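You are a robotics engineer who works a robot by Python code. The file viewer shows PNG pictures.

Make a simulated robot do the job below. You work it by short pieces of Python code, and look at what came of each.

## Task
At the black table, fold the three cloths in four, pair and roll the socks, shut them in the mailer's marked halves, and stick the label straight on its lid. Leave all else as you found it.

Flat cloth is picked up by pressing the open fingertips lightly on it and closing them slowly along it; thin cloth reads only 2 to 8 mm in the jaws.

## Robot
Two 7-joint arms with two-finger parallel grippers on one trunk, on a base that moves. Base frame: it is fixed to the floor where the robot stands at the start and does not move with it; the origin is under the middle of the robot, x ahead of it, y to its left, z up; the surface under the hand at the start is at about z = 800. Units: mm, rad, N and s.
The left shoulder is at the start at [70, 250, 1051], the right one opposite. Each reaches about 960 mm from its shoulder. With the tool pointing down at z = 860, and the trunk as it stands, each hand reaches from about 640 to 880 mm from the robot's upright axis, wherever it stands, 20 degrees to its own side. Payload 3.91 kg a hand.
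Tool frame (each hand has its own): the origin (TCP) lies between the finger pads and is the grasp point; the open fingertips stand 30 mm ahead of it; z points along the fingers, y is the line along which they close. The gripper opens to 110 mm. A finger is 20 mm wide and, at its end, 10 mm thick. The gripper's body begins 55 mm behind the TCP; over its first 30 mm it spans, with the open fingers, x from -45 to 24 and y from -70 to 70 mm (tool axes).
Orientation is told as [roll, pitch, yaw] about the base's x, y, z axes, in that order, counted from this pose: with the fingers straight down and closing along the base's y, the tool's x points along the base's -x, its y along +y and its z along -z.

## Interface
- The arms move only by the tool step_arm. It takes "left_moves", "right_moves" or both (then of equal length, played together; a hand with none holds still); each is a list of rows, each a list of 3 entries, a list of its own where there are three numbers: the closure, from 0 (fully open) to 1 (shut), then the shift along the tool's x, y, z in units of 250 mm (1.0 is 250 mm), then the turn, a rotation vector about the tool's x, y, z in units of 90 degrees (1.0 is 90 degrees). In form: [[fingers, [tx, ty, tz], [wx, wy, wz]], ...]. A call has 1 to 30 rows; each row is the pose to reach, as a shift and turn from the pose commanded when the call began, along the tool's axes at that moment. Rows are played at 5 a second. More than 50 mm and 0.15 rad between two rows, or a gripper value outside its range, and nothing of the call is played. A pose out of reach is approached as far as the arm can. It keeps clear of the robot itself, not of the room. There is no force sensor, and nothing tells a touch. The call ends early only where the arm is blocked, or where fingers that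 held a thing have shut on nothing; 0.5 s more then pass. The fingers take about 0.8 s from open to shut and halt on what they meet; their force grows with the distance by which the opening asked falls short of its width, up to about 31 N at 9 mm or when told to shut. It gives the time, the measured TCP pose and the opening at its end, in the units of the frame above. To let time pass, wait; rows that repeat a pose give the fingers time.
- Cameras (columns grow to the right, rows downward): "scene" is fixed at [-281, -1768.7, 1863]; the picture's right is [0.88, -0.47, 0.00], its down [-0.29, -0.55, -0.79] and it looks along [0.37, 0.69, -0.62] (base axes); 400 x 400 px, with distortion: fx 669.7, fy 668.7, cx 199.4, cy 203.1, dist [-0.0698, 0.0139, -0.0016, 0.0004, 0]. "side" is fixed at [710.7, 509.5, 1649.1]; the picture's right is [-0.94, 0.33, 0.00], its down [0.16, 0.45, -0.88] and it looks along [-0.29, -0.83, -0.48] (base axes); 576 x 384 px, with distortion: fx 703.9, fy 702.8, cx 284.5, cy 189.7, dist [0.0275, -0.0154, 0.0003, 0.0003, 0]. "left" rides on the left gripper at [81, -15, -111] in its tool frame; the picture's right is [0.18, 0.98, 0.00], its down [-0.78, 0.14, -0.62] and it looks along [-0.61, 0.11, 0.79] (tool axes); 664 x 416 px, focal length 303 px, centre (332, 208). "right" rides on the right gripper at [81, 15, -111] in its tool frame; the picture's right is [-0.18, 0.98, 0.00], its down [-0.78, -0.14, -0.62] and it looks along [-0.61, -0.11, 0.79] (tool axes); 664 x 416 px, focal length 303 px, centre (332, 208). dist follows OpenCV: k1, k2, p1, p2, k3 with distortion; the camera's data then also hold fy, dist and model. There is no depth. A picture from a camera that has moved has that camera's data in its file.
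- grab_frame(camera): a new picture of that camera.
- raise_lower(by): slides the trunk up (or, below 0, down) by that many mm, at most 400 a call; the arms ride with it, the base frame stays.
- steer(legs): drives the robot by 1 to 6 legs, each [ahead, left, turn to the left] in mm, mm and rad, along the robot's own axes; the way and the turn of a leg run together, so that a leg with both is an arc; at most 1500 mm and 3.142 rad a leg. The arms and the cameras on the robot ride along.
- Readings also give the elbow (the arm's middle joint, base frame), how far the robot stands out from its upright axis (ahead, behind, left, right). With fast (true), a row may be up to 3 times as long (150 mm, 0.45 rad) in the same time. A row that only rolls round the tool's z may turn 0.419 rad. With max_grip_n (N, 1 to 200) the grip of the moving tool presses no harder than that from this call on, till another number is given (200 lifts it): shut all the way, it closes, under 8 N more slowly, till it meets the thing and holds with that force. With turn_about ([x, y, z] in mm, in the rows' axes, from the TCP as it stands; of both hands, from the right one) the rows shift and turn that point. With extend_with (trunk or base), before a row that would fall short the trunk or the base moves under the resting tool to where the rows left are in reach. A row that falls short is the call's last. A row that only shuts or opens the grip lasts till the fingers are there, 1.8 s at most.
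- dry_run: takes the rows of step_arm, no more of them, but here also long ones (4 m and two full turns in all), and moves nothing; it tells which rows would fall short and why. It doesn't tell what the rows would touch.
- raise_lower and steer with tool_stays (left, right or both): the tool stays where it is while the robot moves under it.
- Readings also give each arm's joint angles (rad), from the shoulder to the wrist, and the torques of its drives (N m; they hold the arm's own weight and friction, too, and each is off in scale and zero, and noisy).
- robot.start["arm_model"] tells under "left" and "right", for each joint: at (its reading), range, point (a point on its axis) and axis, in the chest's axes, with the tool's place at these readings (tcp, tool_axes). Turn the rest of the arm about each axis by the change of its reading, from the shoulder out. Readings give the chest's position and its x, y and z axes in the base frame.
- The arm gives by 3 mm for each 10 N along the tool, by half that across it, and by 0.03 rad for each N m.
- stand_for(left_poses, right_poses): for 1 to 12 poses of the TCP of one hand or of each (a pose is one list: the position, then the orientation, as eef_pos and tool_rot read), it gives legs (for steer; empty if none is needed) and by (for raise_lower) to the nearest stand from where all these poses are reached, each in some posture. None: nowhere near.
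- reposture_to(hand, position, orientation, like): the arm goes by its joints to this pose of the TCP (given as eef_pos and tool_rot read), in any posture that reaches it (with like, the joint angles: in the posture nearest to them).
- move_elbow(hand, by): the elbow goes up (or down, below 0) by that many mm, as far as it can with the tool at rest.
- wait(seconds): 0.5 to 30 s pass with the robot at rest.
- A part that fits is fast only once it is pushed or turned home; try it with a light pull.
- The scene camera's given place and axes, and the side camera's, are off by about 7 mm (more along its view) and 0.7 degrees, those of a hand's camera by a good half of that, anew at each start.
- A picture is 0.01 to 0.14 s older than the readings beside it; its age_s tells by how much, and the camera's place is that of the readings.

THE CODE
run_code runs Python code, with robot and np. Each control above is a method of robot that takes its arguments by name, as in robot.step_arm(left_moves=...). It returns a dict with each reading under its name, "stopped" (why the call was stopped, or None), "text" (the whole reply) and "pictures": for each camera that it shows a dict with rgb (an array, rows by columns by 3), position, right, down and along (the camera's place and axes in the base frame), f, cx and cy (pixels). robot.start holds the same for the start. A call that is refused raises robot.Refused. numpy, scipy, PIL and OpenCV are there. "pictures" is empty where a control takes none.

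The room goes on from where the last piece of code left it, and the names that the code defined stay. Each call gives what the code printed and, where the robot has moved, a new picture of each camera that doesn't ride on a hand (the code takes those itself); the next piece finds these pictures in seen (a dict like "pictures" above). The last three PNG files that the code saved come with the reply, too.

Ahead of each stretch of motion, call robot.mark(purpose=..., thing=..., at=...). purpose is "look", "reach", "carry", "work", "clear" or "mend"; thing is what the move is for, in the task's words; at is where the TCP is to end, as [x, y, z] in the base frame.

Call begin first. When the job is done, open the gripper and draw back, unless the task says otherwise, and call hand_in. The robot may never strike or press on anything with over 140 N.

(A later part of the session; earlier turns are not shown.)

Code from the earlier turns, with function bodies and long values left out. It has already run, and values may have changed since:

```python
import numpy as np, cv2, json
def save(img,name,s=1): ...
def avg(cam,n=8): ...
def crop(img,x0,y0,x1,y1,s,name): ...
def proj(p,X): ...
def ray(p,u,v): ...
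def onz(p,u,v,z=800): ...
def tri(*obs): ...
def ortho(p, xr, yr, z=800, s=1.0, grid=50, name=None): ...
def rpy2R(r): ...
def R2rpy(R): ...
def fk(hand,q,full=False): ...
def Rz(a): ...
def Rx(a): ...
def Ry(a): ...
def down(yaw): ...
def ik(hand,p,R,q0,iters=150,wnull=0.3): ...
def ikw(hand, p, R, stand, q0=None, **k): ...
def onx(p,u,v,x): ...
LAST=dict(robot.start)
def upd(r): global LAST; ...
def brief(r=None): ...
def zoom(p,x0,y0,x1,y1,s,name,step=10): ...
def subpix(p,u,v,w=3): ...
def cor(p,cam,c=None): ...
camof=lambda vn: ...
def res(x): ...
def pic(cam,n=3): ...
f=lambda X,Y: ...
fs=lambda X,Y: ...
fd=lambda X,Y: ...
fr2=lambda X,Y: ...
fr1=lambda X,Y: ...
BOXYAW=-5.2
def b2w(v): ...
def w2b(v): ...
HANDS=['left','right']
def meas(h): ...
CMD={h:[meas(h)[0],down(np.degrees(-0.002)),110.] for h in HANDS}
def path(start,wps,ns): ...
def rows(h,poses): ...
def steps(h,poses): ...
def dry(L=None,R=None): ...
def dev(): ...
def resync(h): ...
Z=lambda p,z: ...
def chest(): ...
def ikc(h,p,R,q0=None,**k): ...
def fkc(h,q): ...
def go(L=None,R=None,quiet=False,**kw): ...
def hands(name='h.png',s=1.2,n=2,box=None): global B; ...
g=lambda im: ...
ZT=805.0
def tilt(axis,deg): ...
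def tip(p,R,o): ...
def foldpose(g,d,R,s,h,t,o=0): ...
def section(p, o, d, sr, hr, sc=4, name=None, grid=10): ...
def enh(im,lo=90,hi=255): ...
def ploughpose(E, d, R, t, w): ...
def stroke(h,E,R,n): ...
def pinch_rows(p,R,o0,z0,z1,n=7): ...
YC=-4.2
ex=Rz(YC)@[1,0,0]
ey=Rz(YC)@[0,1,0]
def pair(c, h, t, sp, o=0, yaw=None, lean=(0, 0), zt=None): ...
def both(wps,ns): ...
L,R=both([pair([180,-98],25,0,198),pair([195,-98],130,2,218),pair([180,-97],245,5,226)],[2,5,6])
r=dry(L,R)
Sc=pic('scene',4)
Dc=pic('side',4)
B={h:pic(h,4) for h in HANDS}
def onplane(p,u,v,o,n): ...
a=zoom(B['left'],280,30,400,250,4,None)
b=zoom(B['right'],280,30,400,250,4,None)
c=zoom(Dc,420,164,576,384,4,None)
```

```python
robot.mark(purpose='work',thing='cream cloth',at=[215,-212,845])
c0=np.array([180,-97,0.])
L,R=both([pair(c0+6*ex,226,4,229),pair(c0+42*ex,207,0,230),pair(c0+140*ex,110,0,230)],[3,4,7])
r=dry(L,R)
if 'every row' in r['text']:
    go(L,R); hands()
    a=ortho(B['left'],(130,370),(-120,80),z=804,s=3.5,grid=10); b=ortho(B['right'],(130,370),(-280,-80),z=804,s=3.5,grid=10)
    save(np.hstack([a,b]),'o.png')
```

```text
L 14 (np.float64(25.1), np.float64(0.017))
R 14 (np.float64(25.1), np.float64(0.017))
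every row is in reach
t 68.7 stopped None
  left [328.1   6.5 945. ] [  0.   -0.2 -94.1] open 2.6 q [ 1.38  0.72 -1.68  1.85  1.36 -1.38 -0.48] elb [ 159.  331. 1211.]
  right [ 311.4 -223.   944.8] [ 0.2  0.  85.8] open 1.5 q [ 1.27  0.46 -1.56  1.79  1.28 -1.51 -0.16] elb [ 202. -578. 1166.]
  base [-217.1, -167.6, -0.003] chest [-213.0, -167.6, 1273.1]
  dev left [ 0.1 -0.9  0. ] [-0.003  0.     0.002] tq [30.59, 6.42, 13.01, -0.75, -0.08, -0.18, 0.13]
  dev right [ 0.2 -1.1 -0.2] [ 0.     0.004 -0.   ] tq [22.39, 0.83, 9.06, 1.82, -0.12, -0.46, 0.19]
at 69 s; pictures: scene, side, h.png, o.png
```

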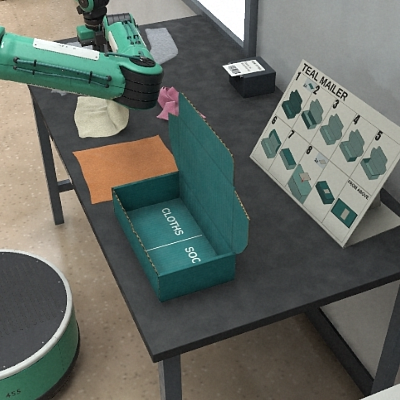

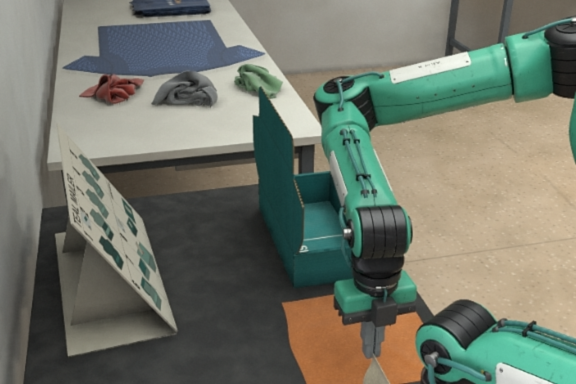

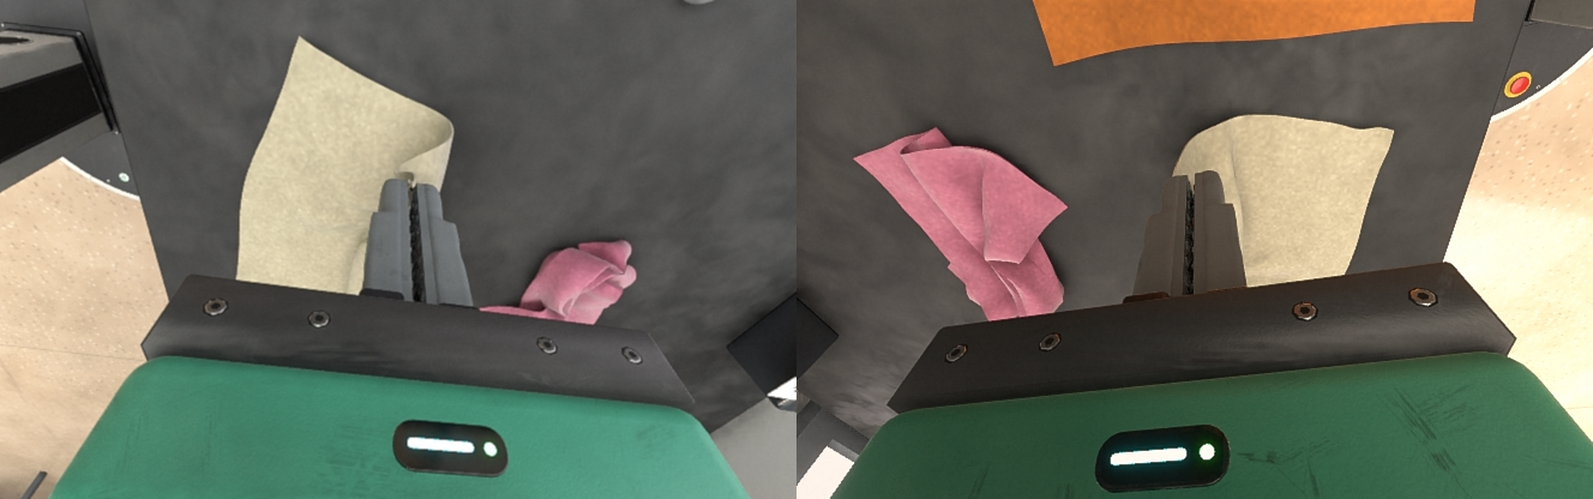

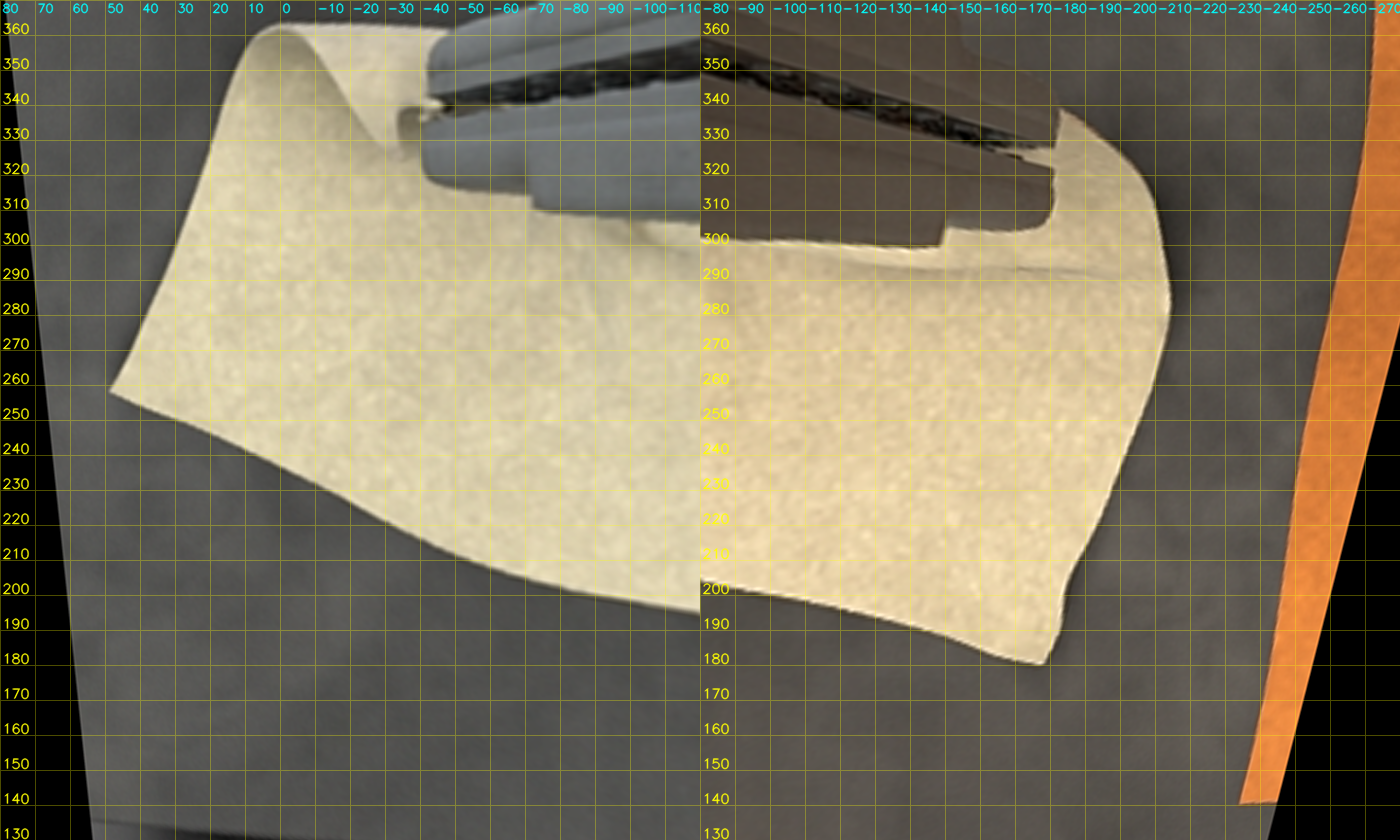

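```python
YS=-20.4; e1=Rz(YS)@[1,0,0]; e2=Rz(YS)@[0,1,0]; cT=np.array([237,-77,0.])
L,R=both([pair(cT+88*e1,102,0,228,yaw=YS),pair(cT+45*e1,62,0,226,yaw=YS),pair(cT,12,0,223,yaw=YS)],[4,3,4])
r=dry(L,R)
def o2(xr,yl,yr,z=805,s=3.5,name='o.png'):
    a=ortho(B['left'],xr,yl,z=z,s=s,grid=10); b=ortho(B['right'],xr,yr,z=z,s=s,grid=10); save(np.hstack([a,b]),name)
if 'every row' in r['text']:
    go(L,R); hands(); o2((160,400),(-110,90),(-260,-60))
```

```text
L 11 (np.float64(23.7), np.float64(0.071))
R 11 (np.float64(22.0), np.float64(0.071))
every row is in reach
t 71.4 stopped None
  left [276.2  26.7 846.9] [   0.2    0.  -110.2] open 2.6 q [ 1.23  0.77 -1.79  1.89  1.17 -1.23 -0.7 ] elb [ 135.  345. 1169.]
  right [ 197.6 -182.6  847.1] [ 0.2  0.2 69.6] open 1.5 q [ 1.06  0.38 -1.67  1.91  1.02 -1.47  0.36] elb [ 180. -550. 1087.]
  base [-217.1, -167.6, -0.003] chest [-213.8, -167.1, 1273.1]
  dev left [ 0.3 -0.8 -0.1] [-0.001 -0.004  0.004] tq [28.34, 7.29, 11.81, 0.33, 0.11, 0.0, 0.05]
  dev right [-0.5 -1.1  0.1] [-0.003  0.004  0.   ] tq [19.4, -0.46, 8.18, 4.17, 0.09, -0.03, 0.08]
at 71 s; pictures: scene, side, h.png, o.png
```

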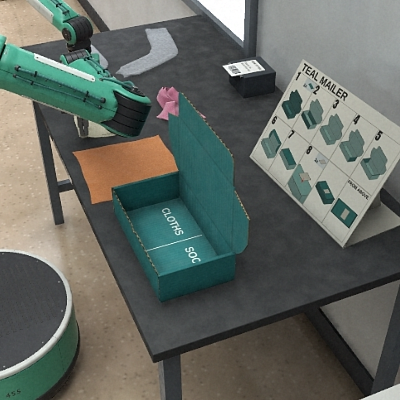

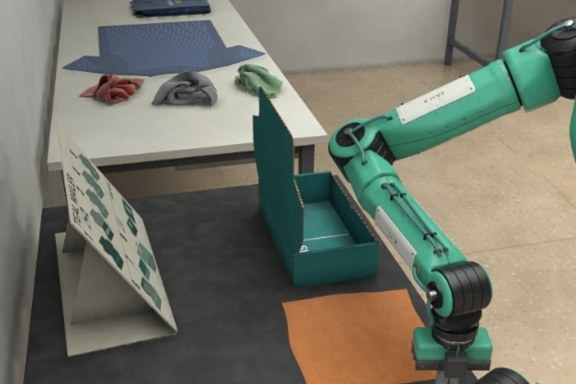

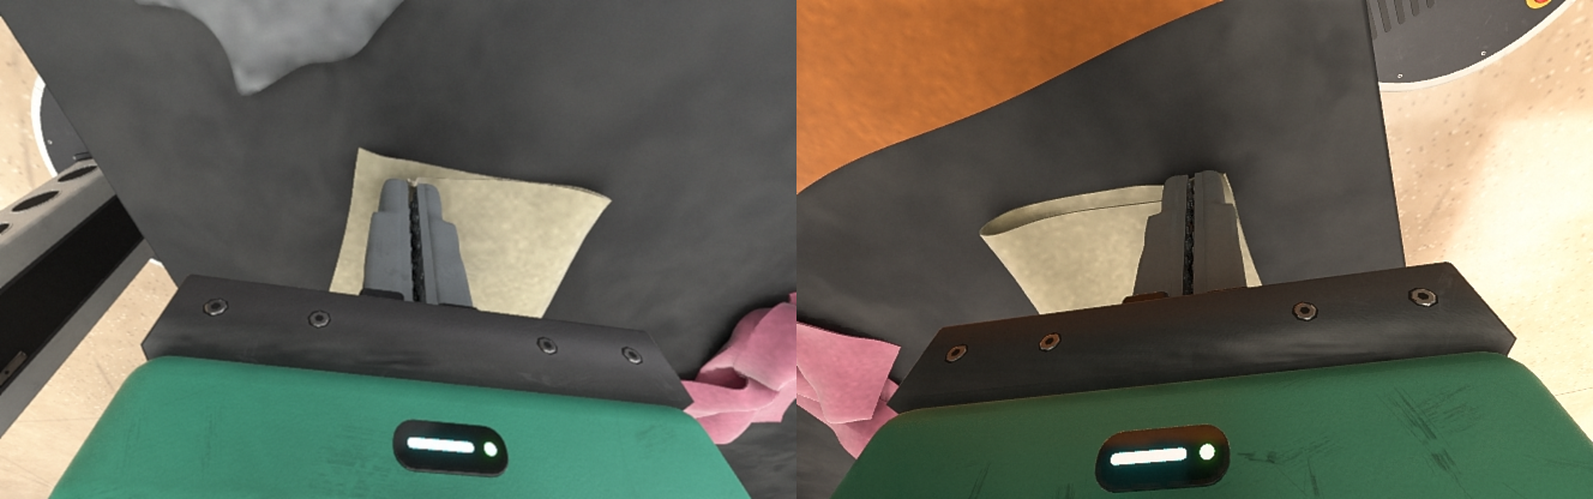

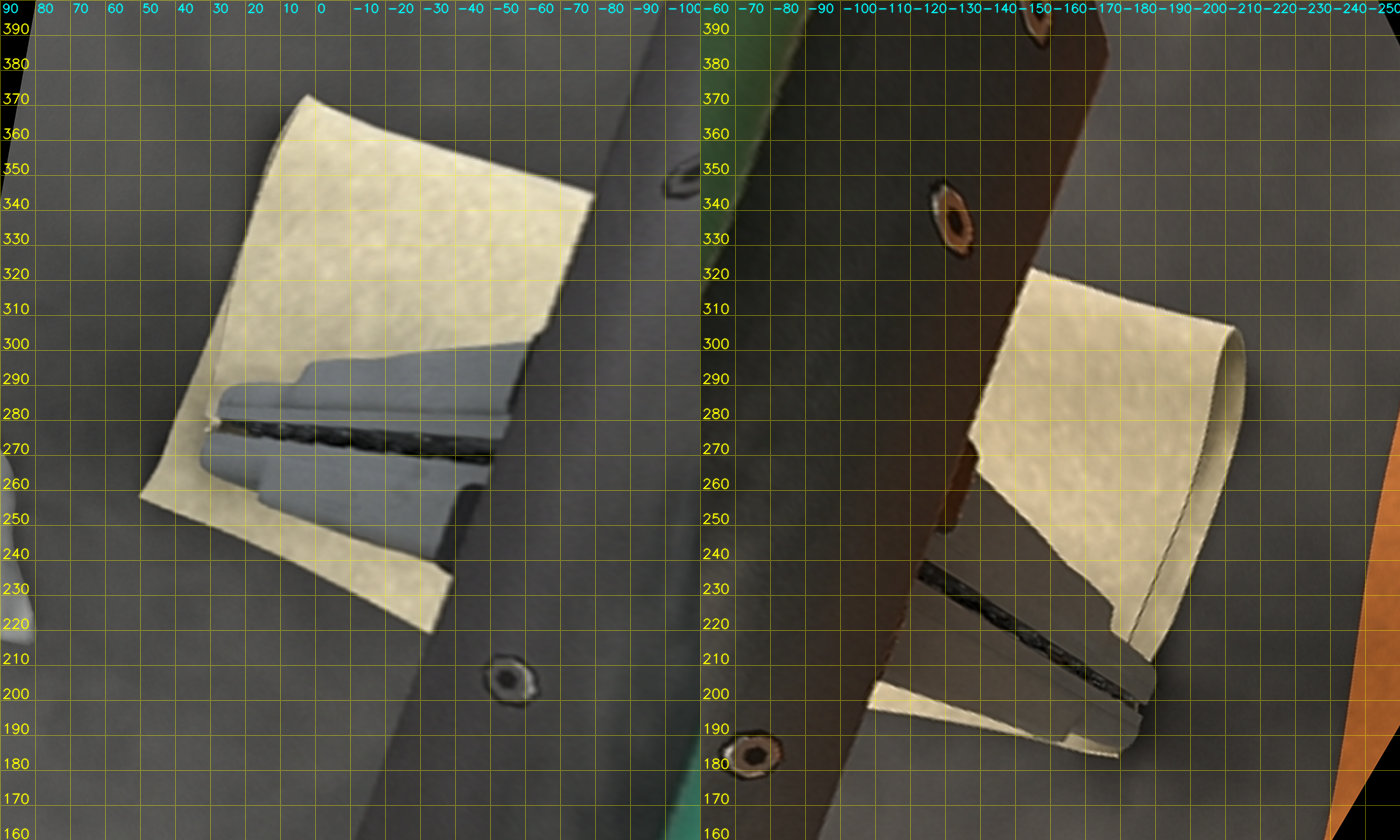

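```python
cT2=cT-1.5*e2
L,R=both([pair(cT2-1*e1,9,0,226,yaw=YS),pair(cT2-2*e1,8,0,226,o=28,yaw=YS)],[1,2]); go(L,R,quiet=True)
robot.mark(purpose='clear',thing='cream cloth',at=[195,-185,900])
L,R=both([pair(cT2-6*e1,30,0,226,o=30,yaw=YS),pair(cT2+10*e1,80,0,226,o=30,yaw=YS)],[2,2]); go(L,R)
hands(); o2((160,400),(-110,90),(-260,-60))
```

```text
t 73.7 stopped None
  left [285.5  23.5 915. ] [ 1.000e-01 -2.000e-01 -1.102e+02] open 28.6 q [ 1.34  0.79 -1.74  1.96  1.28 -1.32 -0.71] elb [ 139.  352. 1202.]
  right [ 206.8 -189.1  915.2] [ 0.3  0.3 69.6] open 28.6 q [ 1.16  0.41 -1.6   2.    1.15 -1.56  0.38] elb [ 194. -560. 1122.]
  base [-217.1, -167.6, -0.003] chest [-213.5, -167.3, 1272.1]
  dev left [ 0.3 -0.5  0. ] [-0.004 -0.001  0.004] tq [27.66, 4.92, 11.92, -0.02, -0.08, 0.29, 0.13]
  dev right [ 0.3 -1.3  0.2] [-0.003  0.006  0.   ] tq [19.03, -0.78, 8.03, 2.84, -0.12, -0.11, 0.09]
at 74 s; pictures: scene, side, h.png, o.png
```

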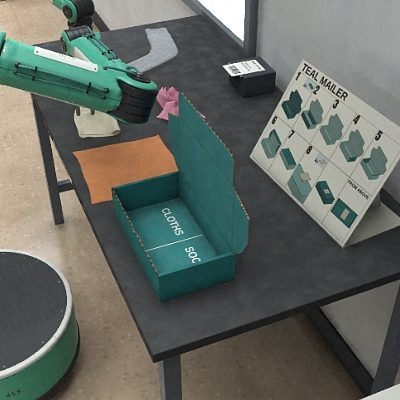

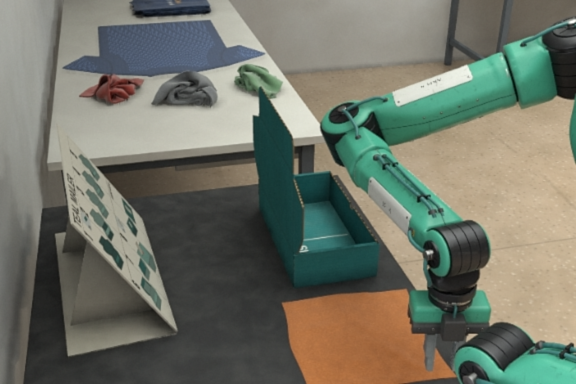

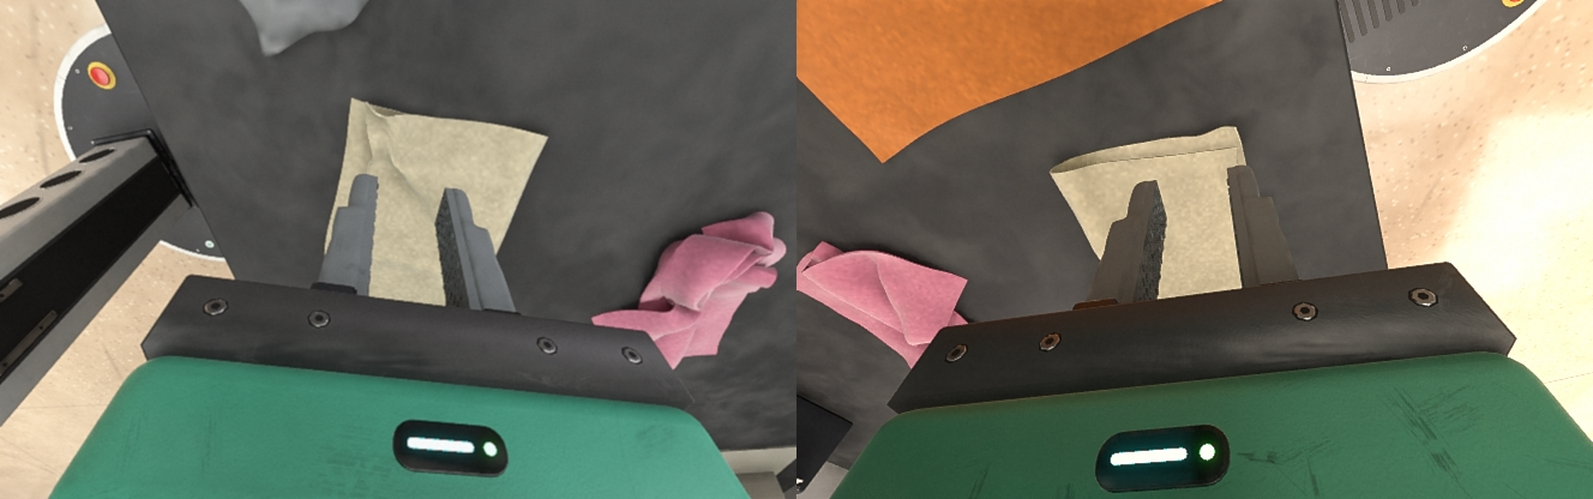

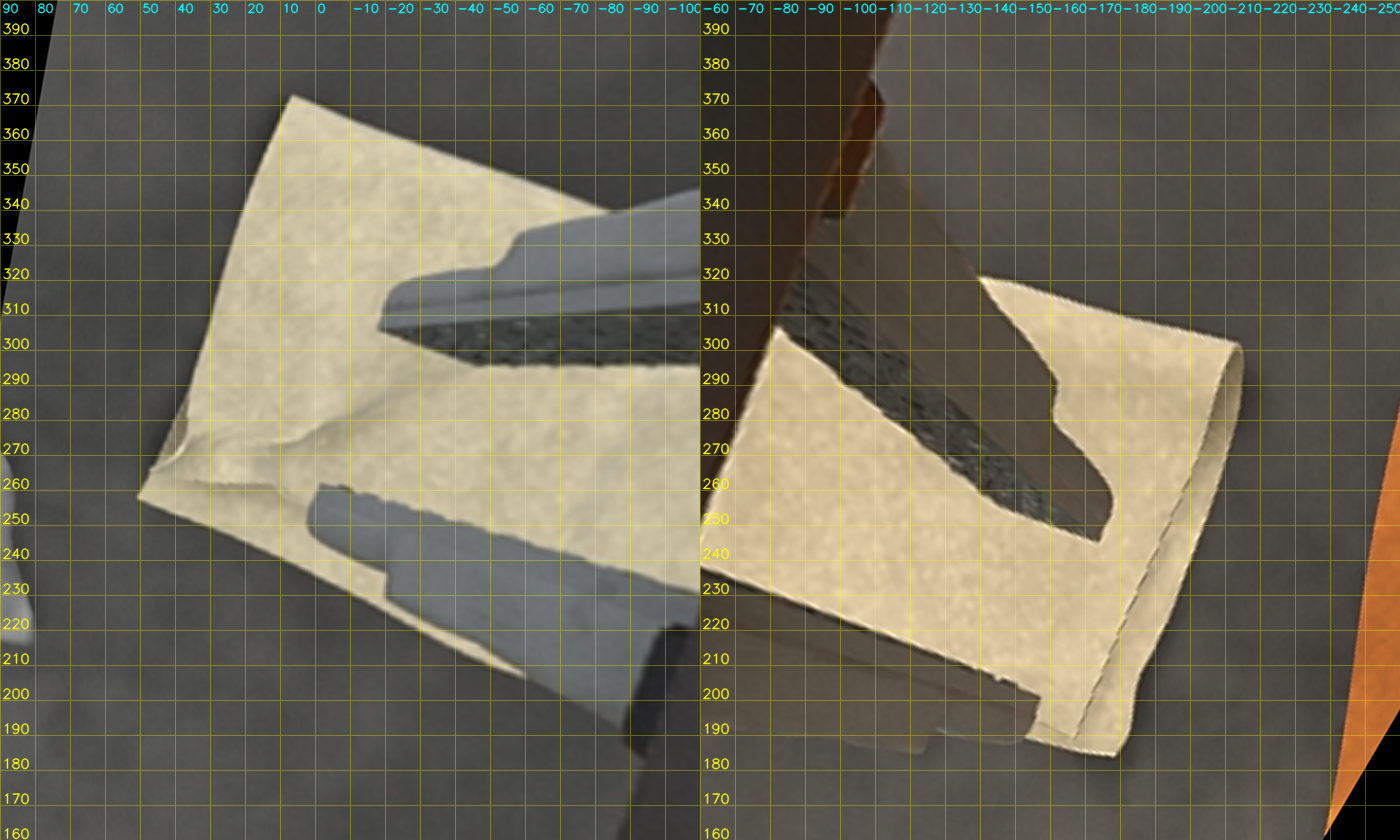

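```python
cP=np.array([313,16,0.]); YP=-111.5
robot.mark(purpose='reach',thing='cream cloth',at=[275,31,833])
L,R=both([pair([285,-25],75,0,160,o=30,yaw=-66,lean=(4,4)),pair(cP,35,0,87,o=30,yaw=YP,lean=(8,8))],[6,7])
r=dry(L,R)
Ld,Rd=both([pair([285,-25],75,0,160,o=30,yaw=-66,lean=(4,4)),pair(cP,35,0,87,o=30,yaw=YP,lean=(8,8)),pair(cP,-2,0,87,o=30,yaw=YP,lean=(8,8))],[6,7,2]); r2=dry(Ld,Rd)
if 'every row' in r['text'] and 'every row' in r2['text']:
    go(L,R); hands(); o2((230,410),(-70,80),(-70,80),s=4.5)
```

```text
L 13 (np.float64(18.6), np.float64(0.133))
R 13 (np.float64(25.0), np.float64(0.133))
every row is in reach
L 15 (np.float64(21.4), np.float64(0.133))
R 15 (np.float64(25.0), np.float64(0.133))
every row is in reach
t 77.0 stopped None
  left [357.2  -2.3 869.7] [  0.3  -8.  158.4] open 28.6 q [ 1.34  0.56 -1.8   1.56  1.46 -1.33 -2.49] elb [ 190.  279. 1191.]
  right [268.5  32.6 868.8] [ -0.2  -7.9 -21.8] open 28.6 q [ 0.96 -0.19 -1.44  1.29  0.79 -1.65  1.8 ] elb [ 171. -323. 1053.]
  base [-217.1, -167.6, -0.003] chest [-213.4, -166.6, 1274.0]
  dev left [-0.2 -0.8 -0. ] [-0.004  0.002 -0.001] tq [33.79, 4.65, 12.81, -0.59, 0.07, 0.19, 0.16]
  dev right [-0.1 -0.9 -0.9] [-0.002  0.003 -0.005] tq [19.19, -8.03, 7.02, 4.92, -0.32, 0.04, 0.08]
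at 77 s; pictures: scene, side, h.png, o.png
```

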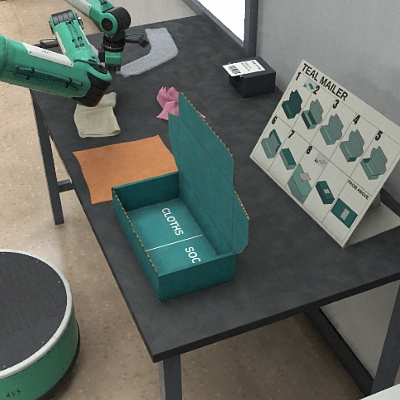

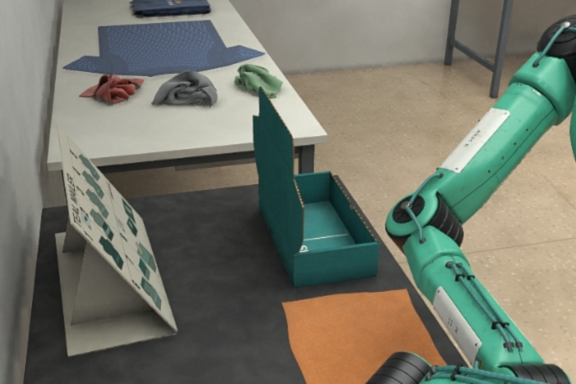

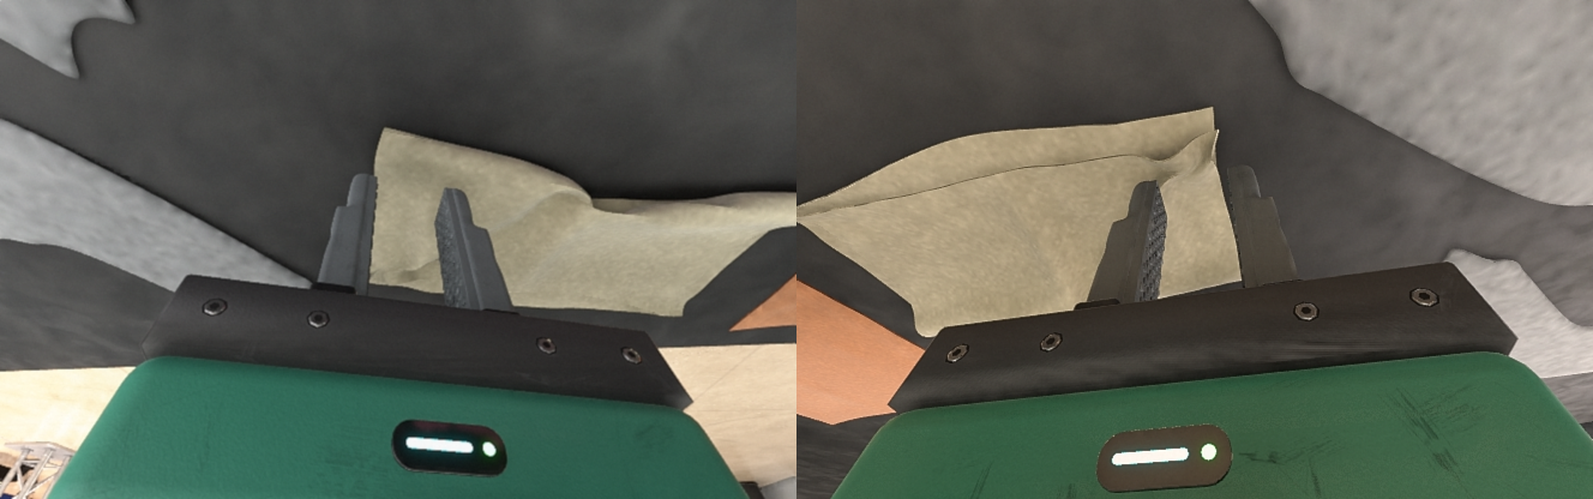

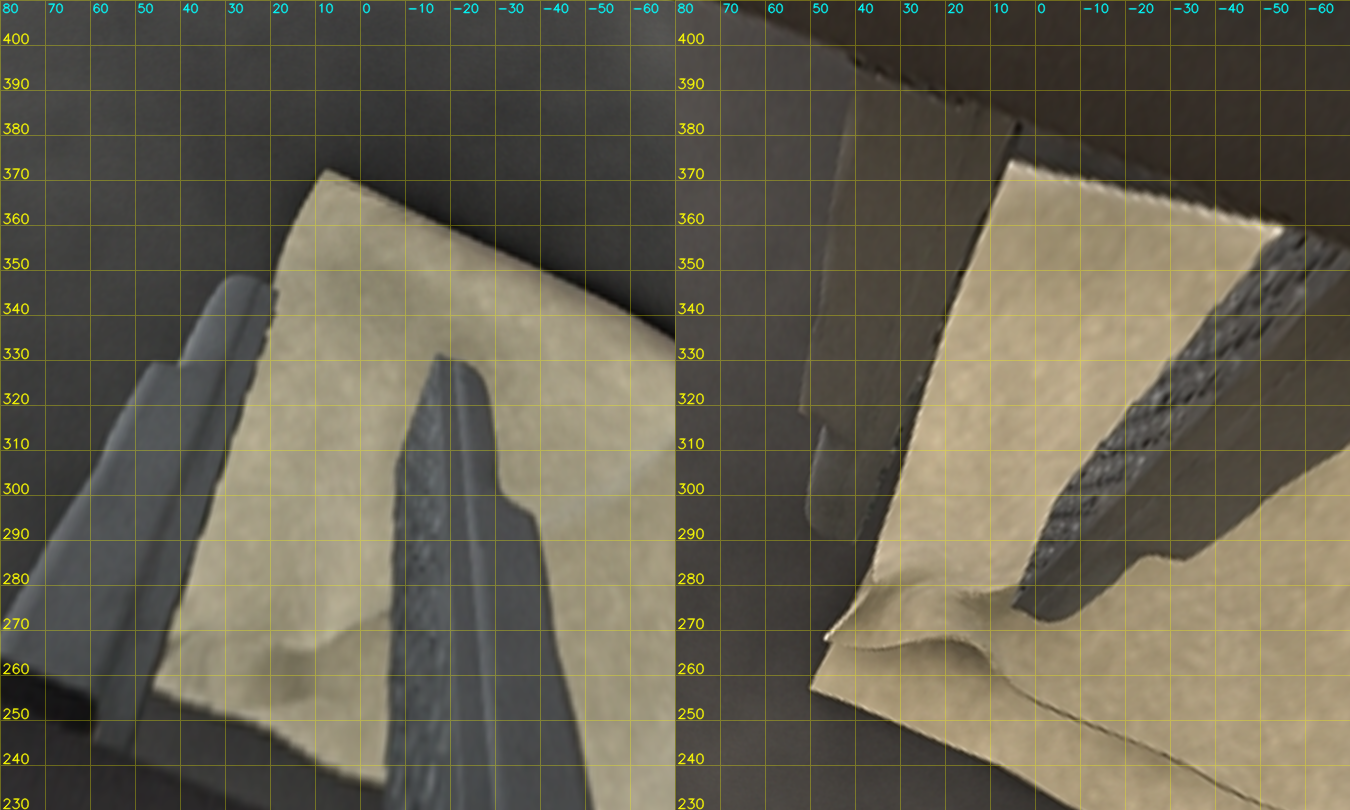

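```python
cP=np.array([316.5,14.5,0.]); SP=79; LN=(15,5)
def pz(w,dl,dr):
    a,b=w; return ((a[0]+[0,0,dl],a[1],a[2]),(b[0]+[0,0,dr],b[1],b[2]))
L,R=both([pz(pair(cP,8,0,SP,o=31,yaw=YP,lean=LN),2,0),pz(pair(cP,-4,0,SP,o=31,yaw=YP,lean=LN),2.5,0)],[3,2])
r=dry(L,R)
if 'every row' in r['text']:
    go(L,R); hands('h0.png',s=2.5,box=(180,60,480,260))
```

```text
L 5 (np.float64(9.9), np.float64(0.041))
R 5 (np.float64(11.2), np.float64(0.017))
every row is in reach
t 78.6 stopped None
  left [360.7  -3.2 836.3] [  0.4 -14.8 158.4] open 31.5 q [ 1.3   0.48 -1.83  1.4   1.54 -1.37 -2.58] elb [ 201.  250. 1173.]
  right [276.8  29.1 835.1] [ -0.2  -5.1 -21.2] open 30.9 q [ 0.92 -0.19 -1.44  1.2   0.8  -1.58  1.72] elb [ 163. -322. 1042.]
  base [-217.1, -167.6, -0.003] chest [-215.4, -167.0, 1274.3]
  dev left [ 0.2 -0.4  3.8] [-0.008 -0.001 -0.001] tq [28.86, 3.8, 9.15, -1.43, -0.07, 0.64, 0.12]
  dev right [-0.5 -0.8  4.2] [-0.004 -0.     0.005] tq [14.86, -5.29, 4.39, 2.17, 0.16, 0.16, 0.13]
at 79 s; pictures: scene, side, h0.png
```

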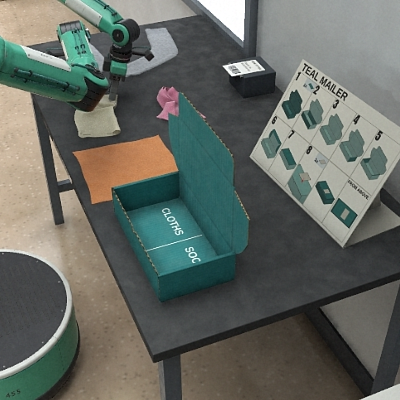

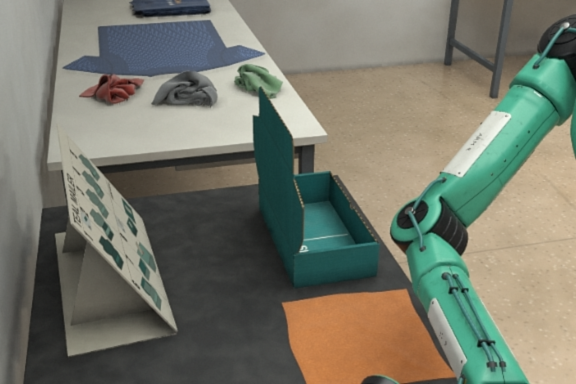

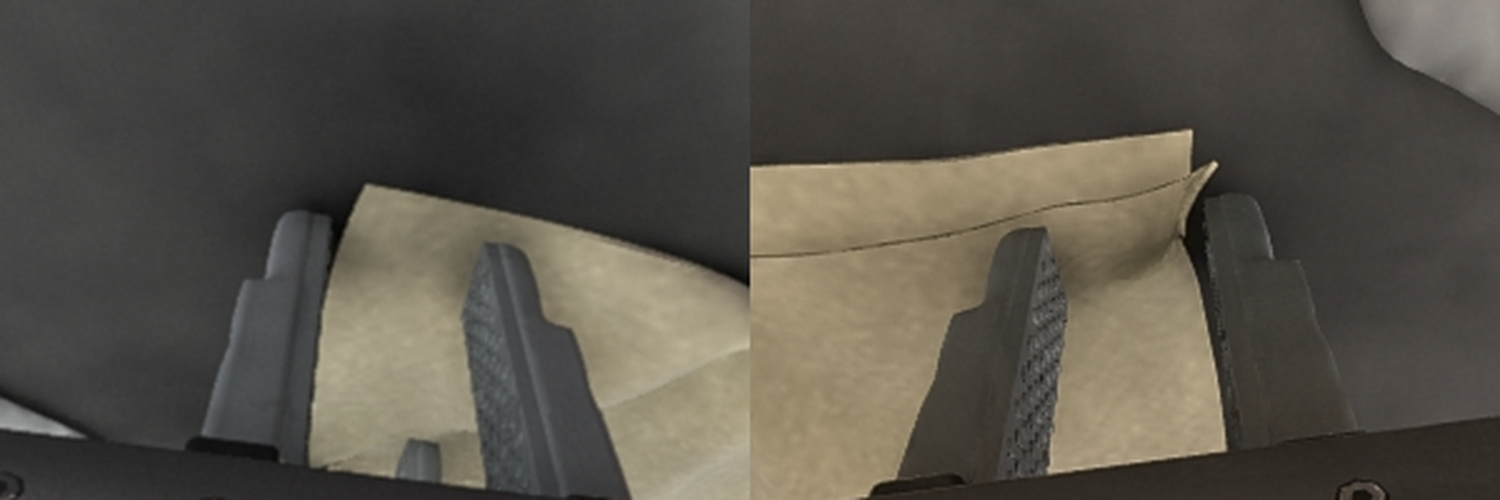

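```python
robot.mark(purpose='work',thing='cream cloth',at=[277,29,855])
def pinch2(hs=HANDS,up=1.5,n=5,**kw):
    out={}
    for h in hs:
        p,Rm,o=CMD[h]
        out[h]=[(p+[0,0,up*(i+1)/n],Rm,max(0,o*(1-(i+1)/n))) for i in range(n)]+[(p+[0,0,up+0.3],Rm,0),(p+[0,0,up+0.6],Rm,0)]
    return go(out.get('left'),out.get('right'),**kw)
pinch2(); hands('h0.png',s=2.5,box=(180,60,480,260))
def shift(h,d,o=None,R=None): return (CMD[h][0]+np.array(d,float),CMD[h][1] if R is None else R,CMD[h][2] if o is None else o)
if all(1<LAST[h+'_opening']<8 for h in HANDS):
    go(path(CMD['left'],[shift('left',[0,0,24])],[2]),path(CMD['right'],[shift('right',[0,0,24])],[2])); hands('h.png',s=2.5,box=(180,60,480,260))
```

```text
t 86.2 stopped None
  left [360.7  -3.1 836.7] [  0.2 -15.1 158.2] open 2.9 q [ 1.3   0.48 -1.83  1.4   1.54 -1.38 -2.58] elb [ 201.  250. 1173.]
  right [277.9  29.1 835.7] [ -0.1  -5.  -21.4] open 3.4 q [ 0.92 -0.19 -1.44  1.2   0.8  -1.58  1.72] elb [ 163. -323. 1042.]
  base [-217.1, -167.6, -0.003] chest [-214.0, -166.7, 1273.9]
  dev left [ 0.2 -0.3  2.1] [-0.002  0.002 -0.005] tq [32.09, 4.43, 10.3, -1.13, -0.15, 0.47, 0.13]
  dev right [ 0.6 -0.8  2.7] [-0.002  0.001  0.001] tq [16.22, -7.13, 5.01, 4.53, 0.37, 0.03, 0.17]
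t 87.2 stopped None
  left [360.3  -3.2 858.5] [  0.2 -15.1 158.3] open 2.9 q [ 1.33  0.5  -1.81  1.44  1.55 -1.41 -2.56] elb [ 201.  256. 1184.]
  right [278.1  29.2 856.4] [ -0.3  -4.9 -21.4] open 3.2 q [ 0.96 -0.18 -1.43  1.24  0.83 -1.62  1.74] elb [ 171. -325. 1050.]
  base [-217.1, -167.6, -0.003] chest [-212.8, -166.3, 1272.8]
  dev left [-0.2 -0.4 -0.1] [-0.003  0.003 -0.002] tq [34.19, 2.96, 12.27, -1.11, 0.01, 0.22, 0.2]
  dev right [ 0.8 -0.7 -0.6] [-0.004  0.003  0.002] tq [19.37, -8.87, 7.2, 5.72, -0.04, -0.02, 0.14]
at 87 s; pictures: scene, side, h0.png, h.png
```

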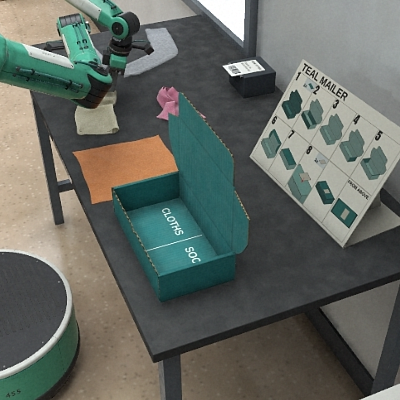

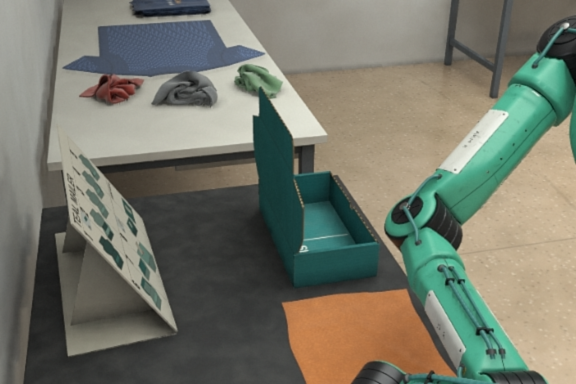

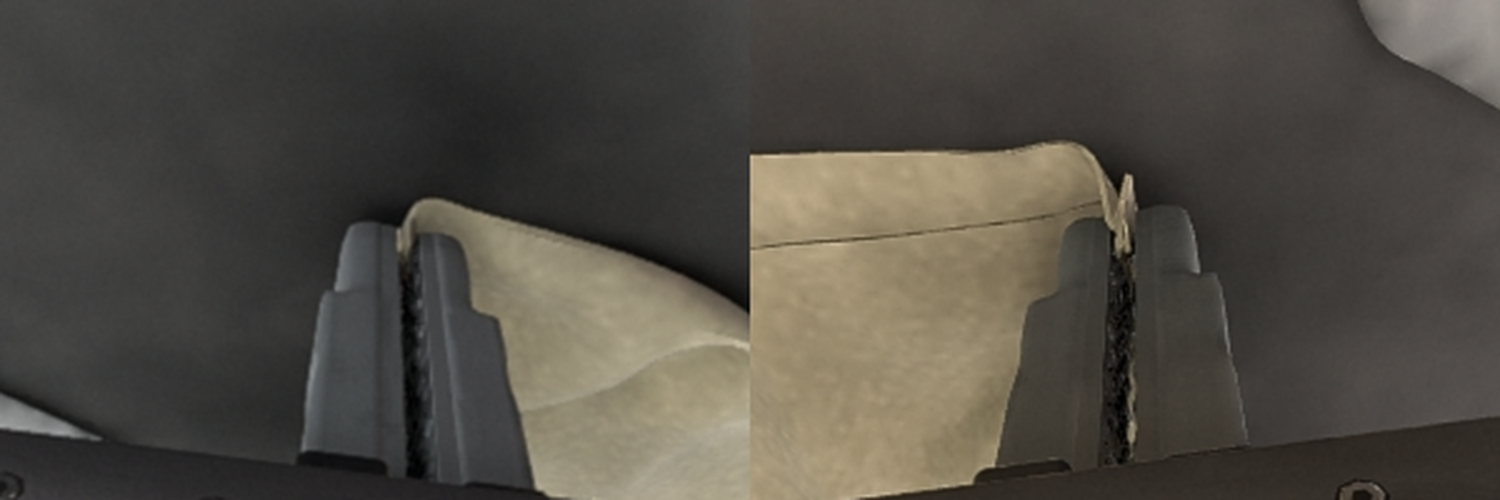

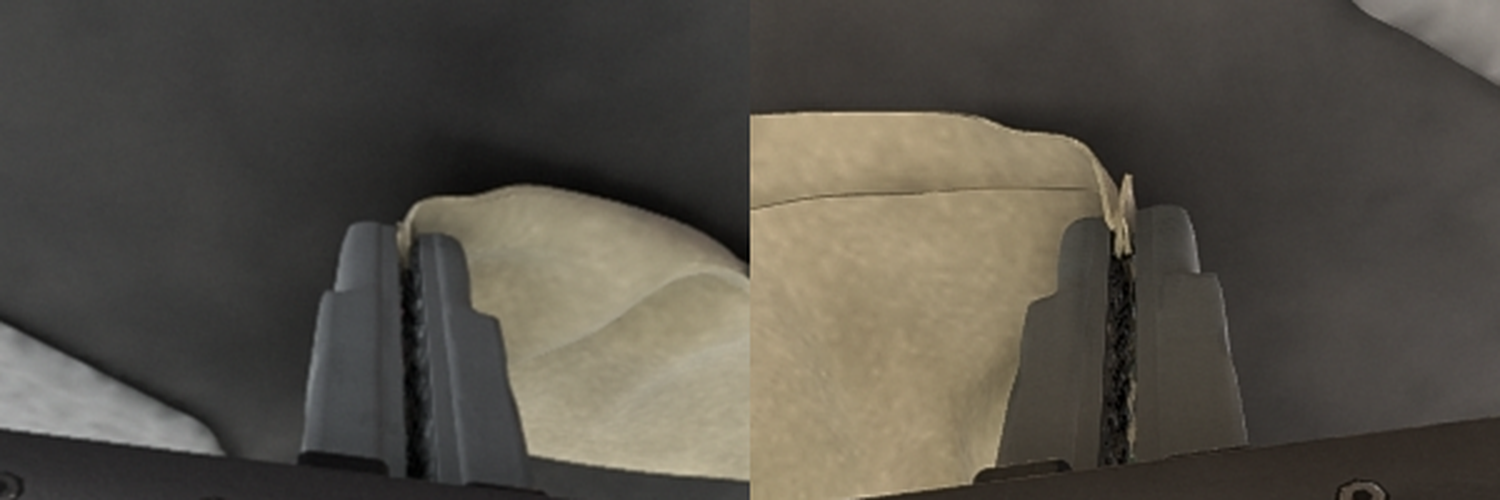

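```python
robot.mark(purpose='carry',thing='cream cloth',at=[165,-680,1150])
L,R=both([pair([280,-75],225,0,80,yaw=-100,lean=(14,6)),pair([235,-215],290,4,80,yaw=-52,lean=(12,8)),pair([178,-370],312,8,80,yaw=BOXYAW,lean=(11,9))],[9,8,8])
r=dry(L,R)
for st in [(-217,-430,0,1273),(-217,-430,0,1350)]:
  for nm,w in [('hi',pair(b2w([-55,80,0]),312,8,80,yaw=BOXYAW,lean=(11,9))),('apex',pair(b2w([55,80,0]),110,32,80,yaw=BOXYAW,lean=(11,9))),('end',pair(b2w([-35,80,0]),8,0,80,yaw=BOXYAW,lean=(11,9)))]:
    for h,(p,Rm,o) in zip(HANDS,w):
        q,e,m,pts=ikw(h,p,Rm,st,iters=50); print(st[3],nm,h,q.round(2),round(e,1),m.min().round(2),pts[3].round())
```

```text
L 25 (np.float64(30.2), np.float64(0.105))
R 25 (np.float64(30.5), np.float64(0.105))
every row is in reach
1273 hi left [ 1.78  0.02 -1.59  1.93  1.58 -1.34  0.25] 0.0 0.42 [ 243. -191. 1357.]
1273 hi right [ 1.55  1.22 -1.32  2.49  1.65 -1.53 -0.21] 0.0 0.02 [    9. -1049.  1276.]
1273 apex left [ 1.09  0.05 -1.6   1.78  0.53 -1.45  0.03] 0.0 0.45 [ 208. -181. 1090.]
1273 apex right [ 0.66  1.11 -1.14  2.31  0.54 -1.19 -0.3 ] 0.0 0.21 [  -21. -1030.  1127.]
1273 end left [ 0.98  0.05 -1.6   1.62  0.99 -1.35 -0.07] 0.0 0.45 [ 184. -182. 1049.]
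1273 end right [ 0.65  1.04 -1.24  2.13  1.01 -1.26 -0.43] 0.0 0.38 [  -11. -1016.  1105.]
1350 hi left [ 1.6   0.01 -1.65  1.94  1.39 -1.34  0.28] 0.0 0.42 [ 252. -194. 1361.]
1350 hi right [ 1.23  1.22 -1.27  2.51  1.38 -1.47 -0.22] 0.0 0.0 [    0. -1049.  1305.]
1350 apex left [ 0.84  0.05 -1.52  1.67  0.32 -1.39 -0.12] 0.0 0.45 [ 153. -179. 1086.]
1350 apex right [ 0.51  1.04 -1.14  2.17  0.38 -1.08 -0.3 ] 0.0 0.34 [  -35. -1017.  1166.]
1350 end left [ 0.79  0.03 -1.54  1.47  0.84 -1.31 -0.21] 0.0 0.43 [ 137. -187. 1069.]
1350 end right [ 0.51  0.96 -1.22  1.97  0.9  -1.16 -0.5 ] 0.0 0.54 [ -22. -998. 1142.]
at 87 s; pictures: scene, side
```

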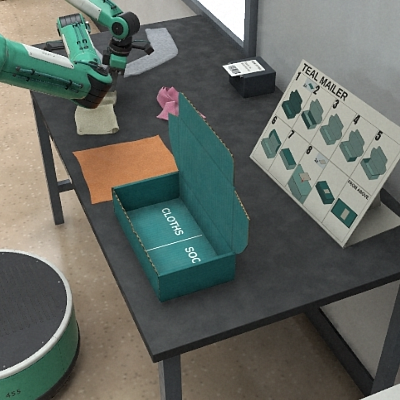

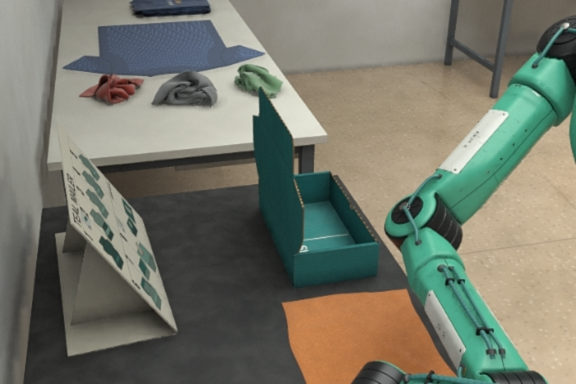

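```python
tgt=b2w([-52,80,0]); dB=np.array([-23,-265,0.])
L,R=both([pair([280,-75],225,0,80,yaw=-100,lean=(14,6)),pair([235,-215],295,3,80,yaw=-52,lean=(12,8)),pair(tgt-dB,320,5,80,yaw=BOXYAW,lean=(11,9))],[9,8,8])
r=dry(L,R)
def drive(dx,dy,dth=0,**kw):
    th=LAST['robot x, y, heading'][2]; v=Rz(-np.degrees(th))@[dx,dy,0]
    r=upd(robot.steer(legs=[[float(v[0]),float(v[1]),float(dth)]],**kw))
    if r['stopped']: print('!!!',r['text'])
    for h in HANDS: resync(h)
    brief(); return r
if 'every row' in r['text']:
    go(L,R); hands('h0.png')
    Sc=pic('scene',2); Dc=pic('side',2)
    save(np.hstack([zoom(Sc,40,0,220,220,4,None),zoom(Dc,340,120,560,340,4,None)]),'z.png')
```

```text
L 25 (np.float64(29.9), np.float64(0.105))
R 25 (np.float64(30.2), np.float64(0.105))
every row is in reach
t 92.9 stopped None
  left [ 195.  -322.  1155.2] [  5.  -11.2 -96. ] open 2.9 q [ 1.86  0.05 -1.64  1.86  1.72 -1.25  0.14] elb [ 236.   81. 1387.]
  right [ 187.1 -412.2 1154.9] [-4.7 -8.9 85.4] open 3.2 q [ 1.43  1.14 -1.16  2.39  1.69 -1.63 -0.24] elb [  34. -774. 1256.]
  base [-217.1, -167.6, -0.003] chest [-213.4, -169.4, 1273.6]
  dev left [ 1.3 -1.2  0.9] [-0.004  0.001  0.002] tq [29.52, 5.54, 12.81, -4.02, -0.05, 0.02, 0.11]
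  dev right [ 1.7 -1.3  0.4] [-0.001  0.006 -0.003] tq [13.29, 2.73, 7.31, -2.06, -0.09, -0.23, 0.01]
at 94 s; pictures: scene, side, h0.png, z.png
```

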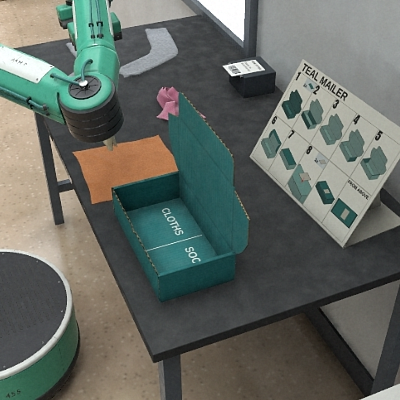

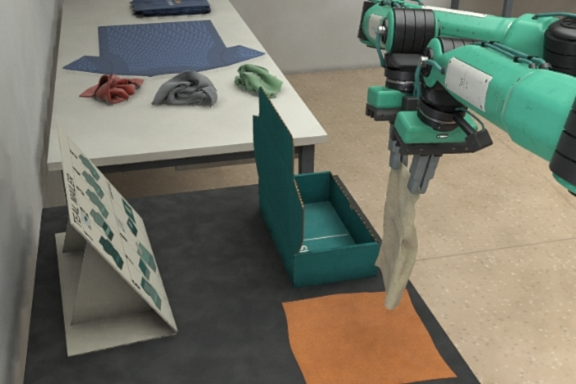

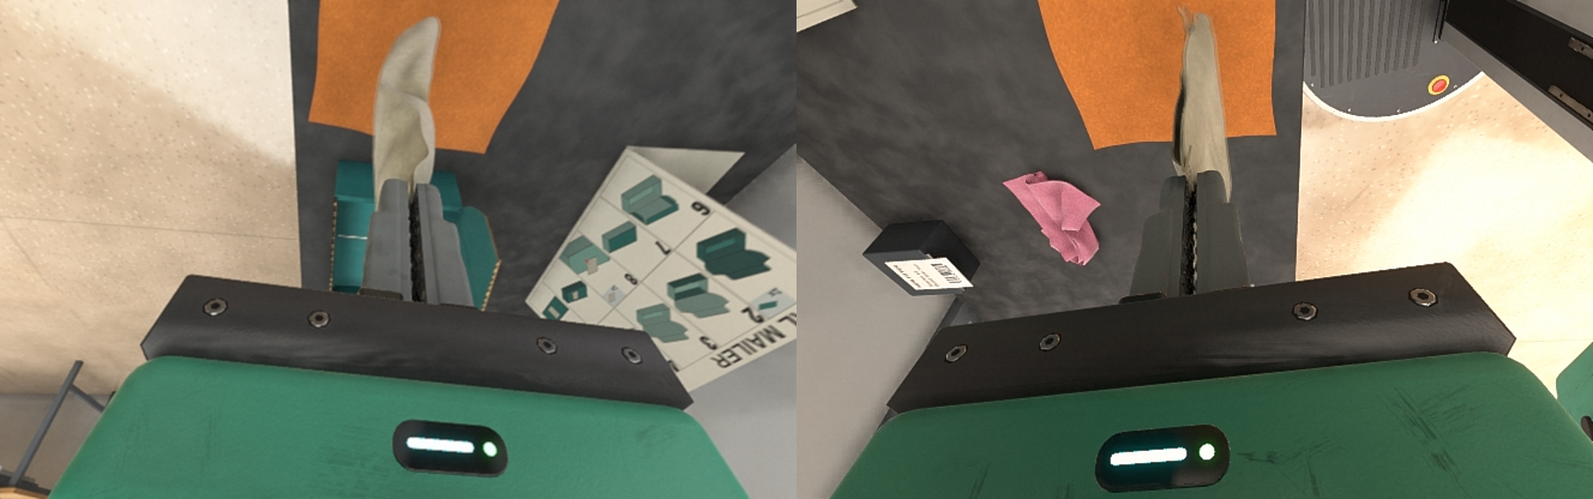

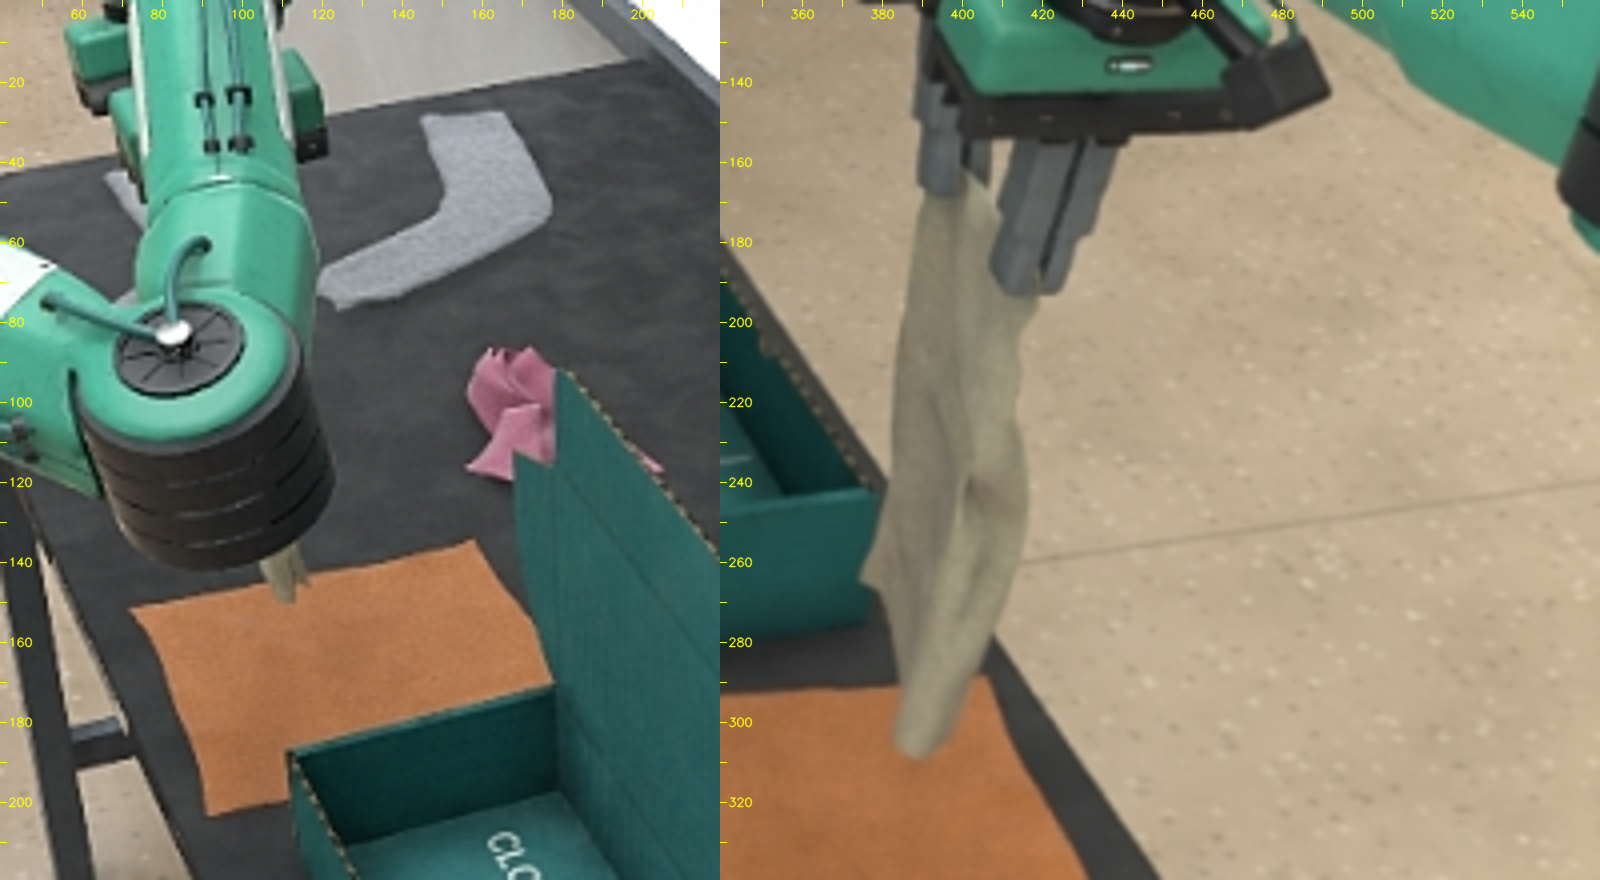

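```python
a,e=tri((Dc,389,308),(B['left'],360,14)); b,e2_=tri((Dc,377,264),(Sc,111,150),(B['right'],328,8)); print(a,e,b,e2_)
if min(a[2],b[2])>886:
    drive(*dB[:2]); hands('h0.png')
    Sc=pic('scene',2); Dc=pic('side',2)
    save(np.hstack([zoom(Sc,60,80,240,300,4,None),zoom(Dc,240,80,460,300,4,None)]),'z.png')
```

```text
[ 230.4 -323.1  908.1] [0.9, 0.9] [ 195.1 -432.7  913. ] [6.8, 9.2, 6.7]
t 97.2 stopped None
  left [ 169.9 -591.1 1155.2] [  5.1 -11.2 -96.4] open 2.9 q [ 1.86  0.05 -1.64  1.86  1.72 -1.25  0.14] elb [ 213. -188. 1387.]
  right [ 161.7 -681.5 1155.2] [-4.7 -9.  85.1] open 3.2 q [ 1.43  1.14 -1.16  2.39  1.69 -1.63 -0.23] elb [    8. -1042.  1256.]
  base [-239.6, -432.6, -0.002] chest [-237.8, -437.3, 1273.9]
at 98 s; pictures: scene, side, h0.png, z.png
```

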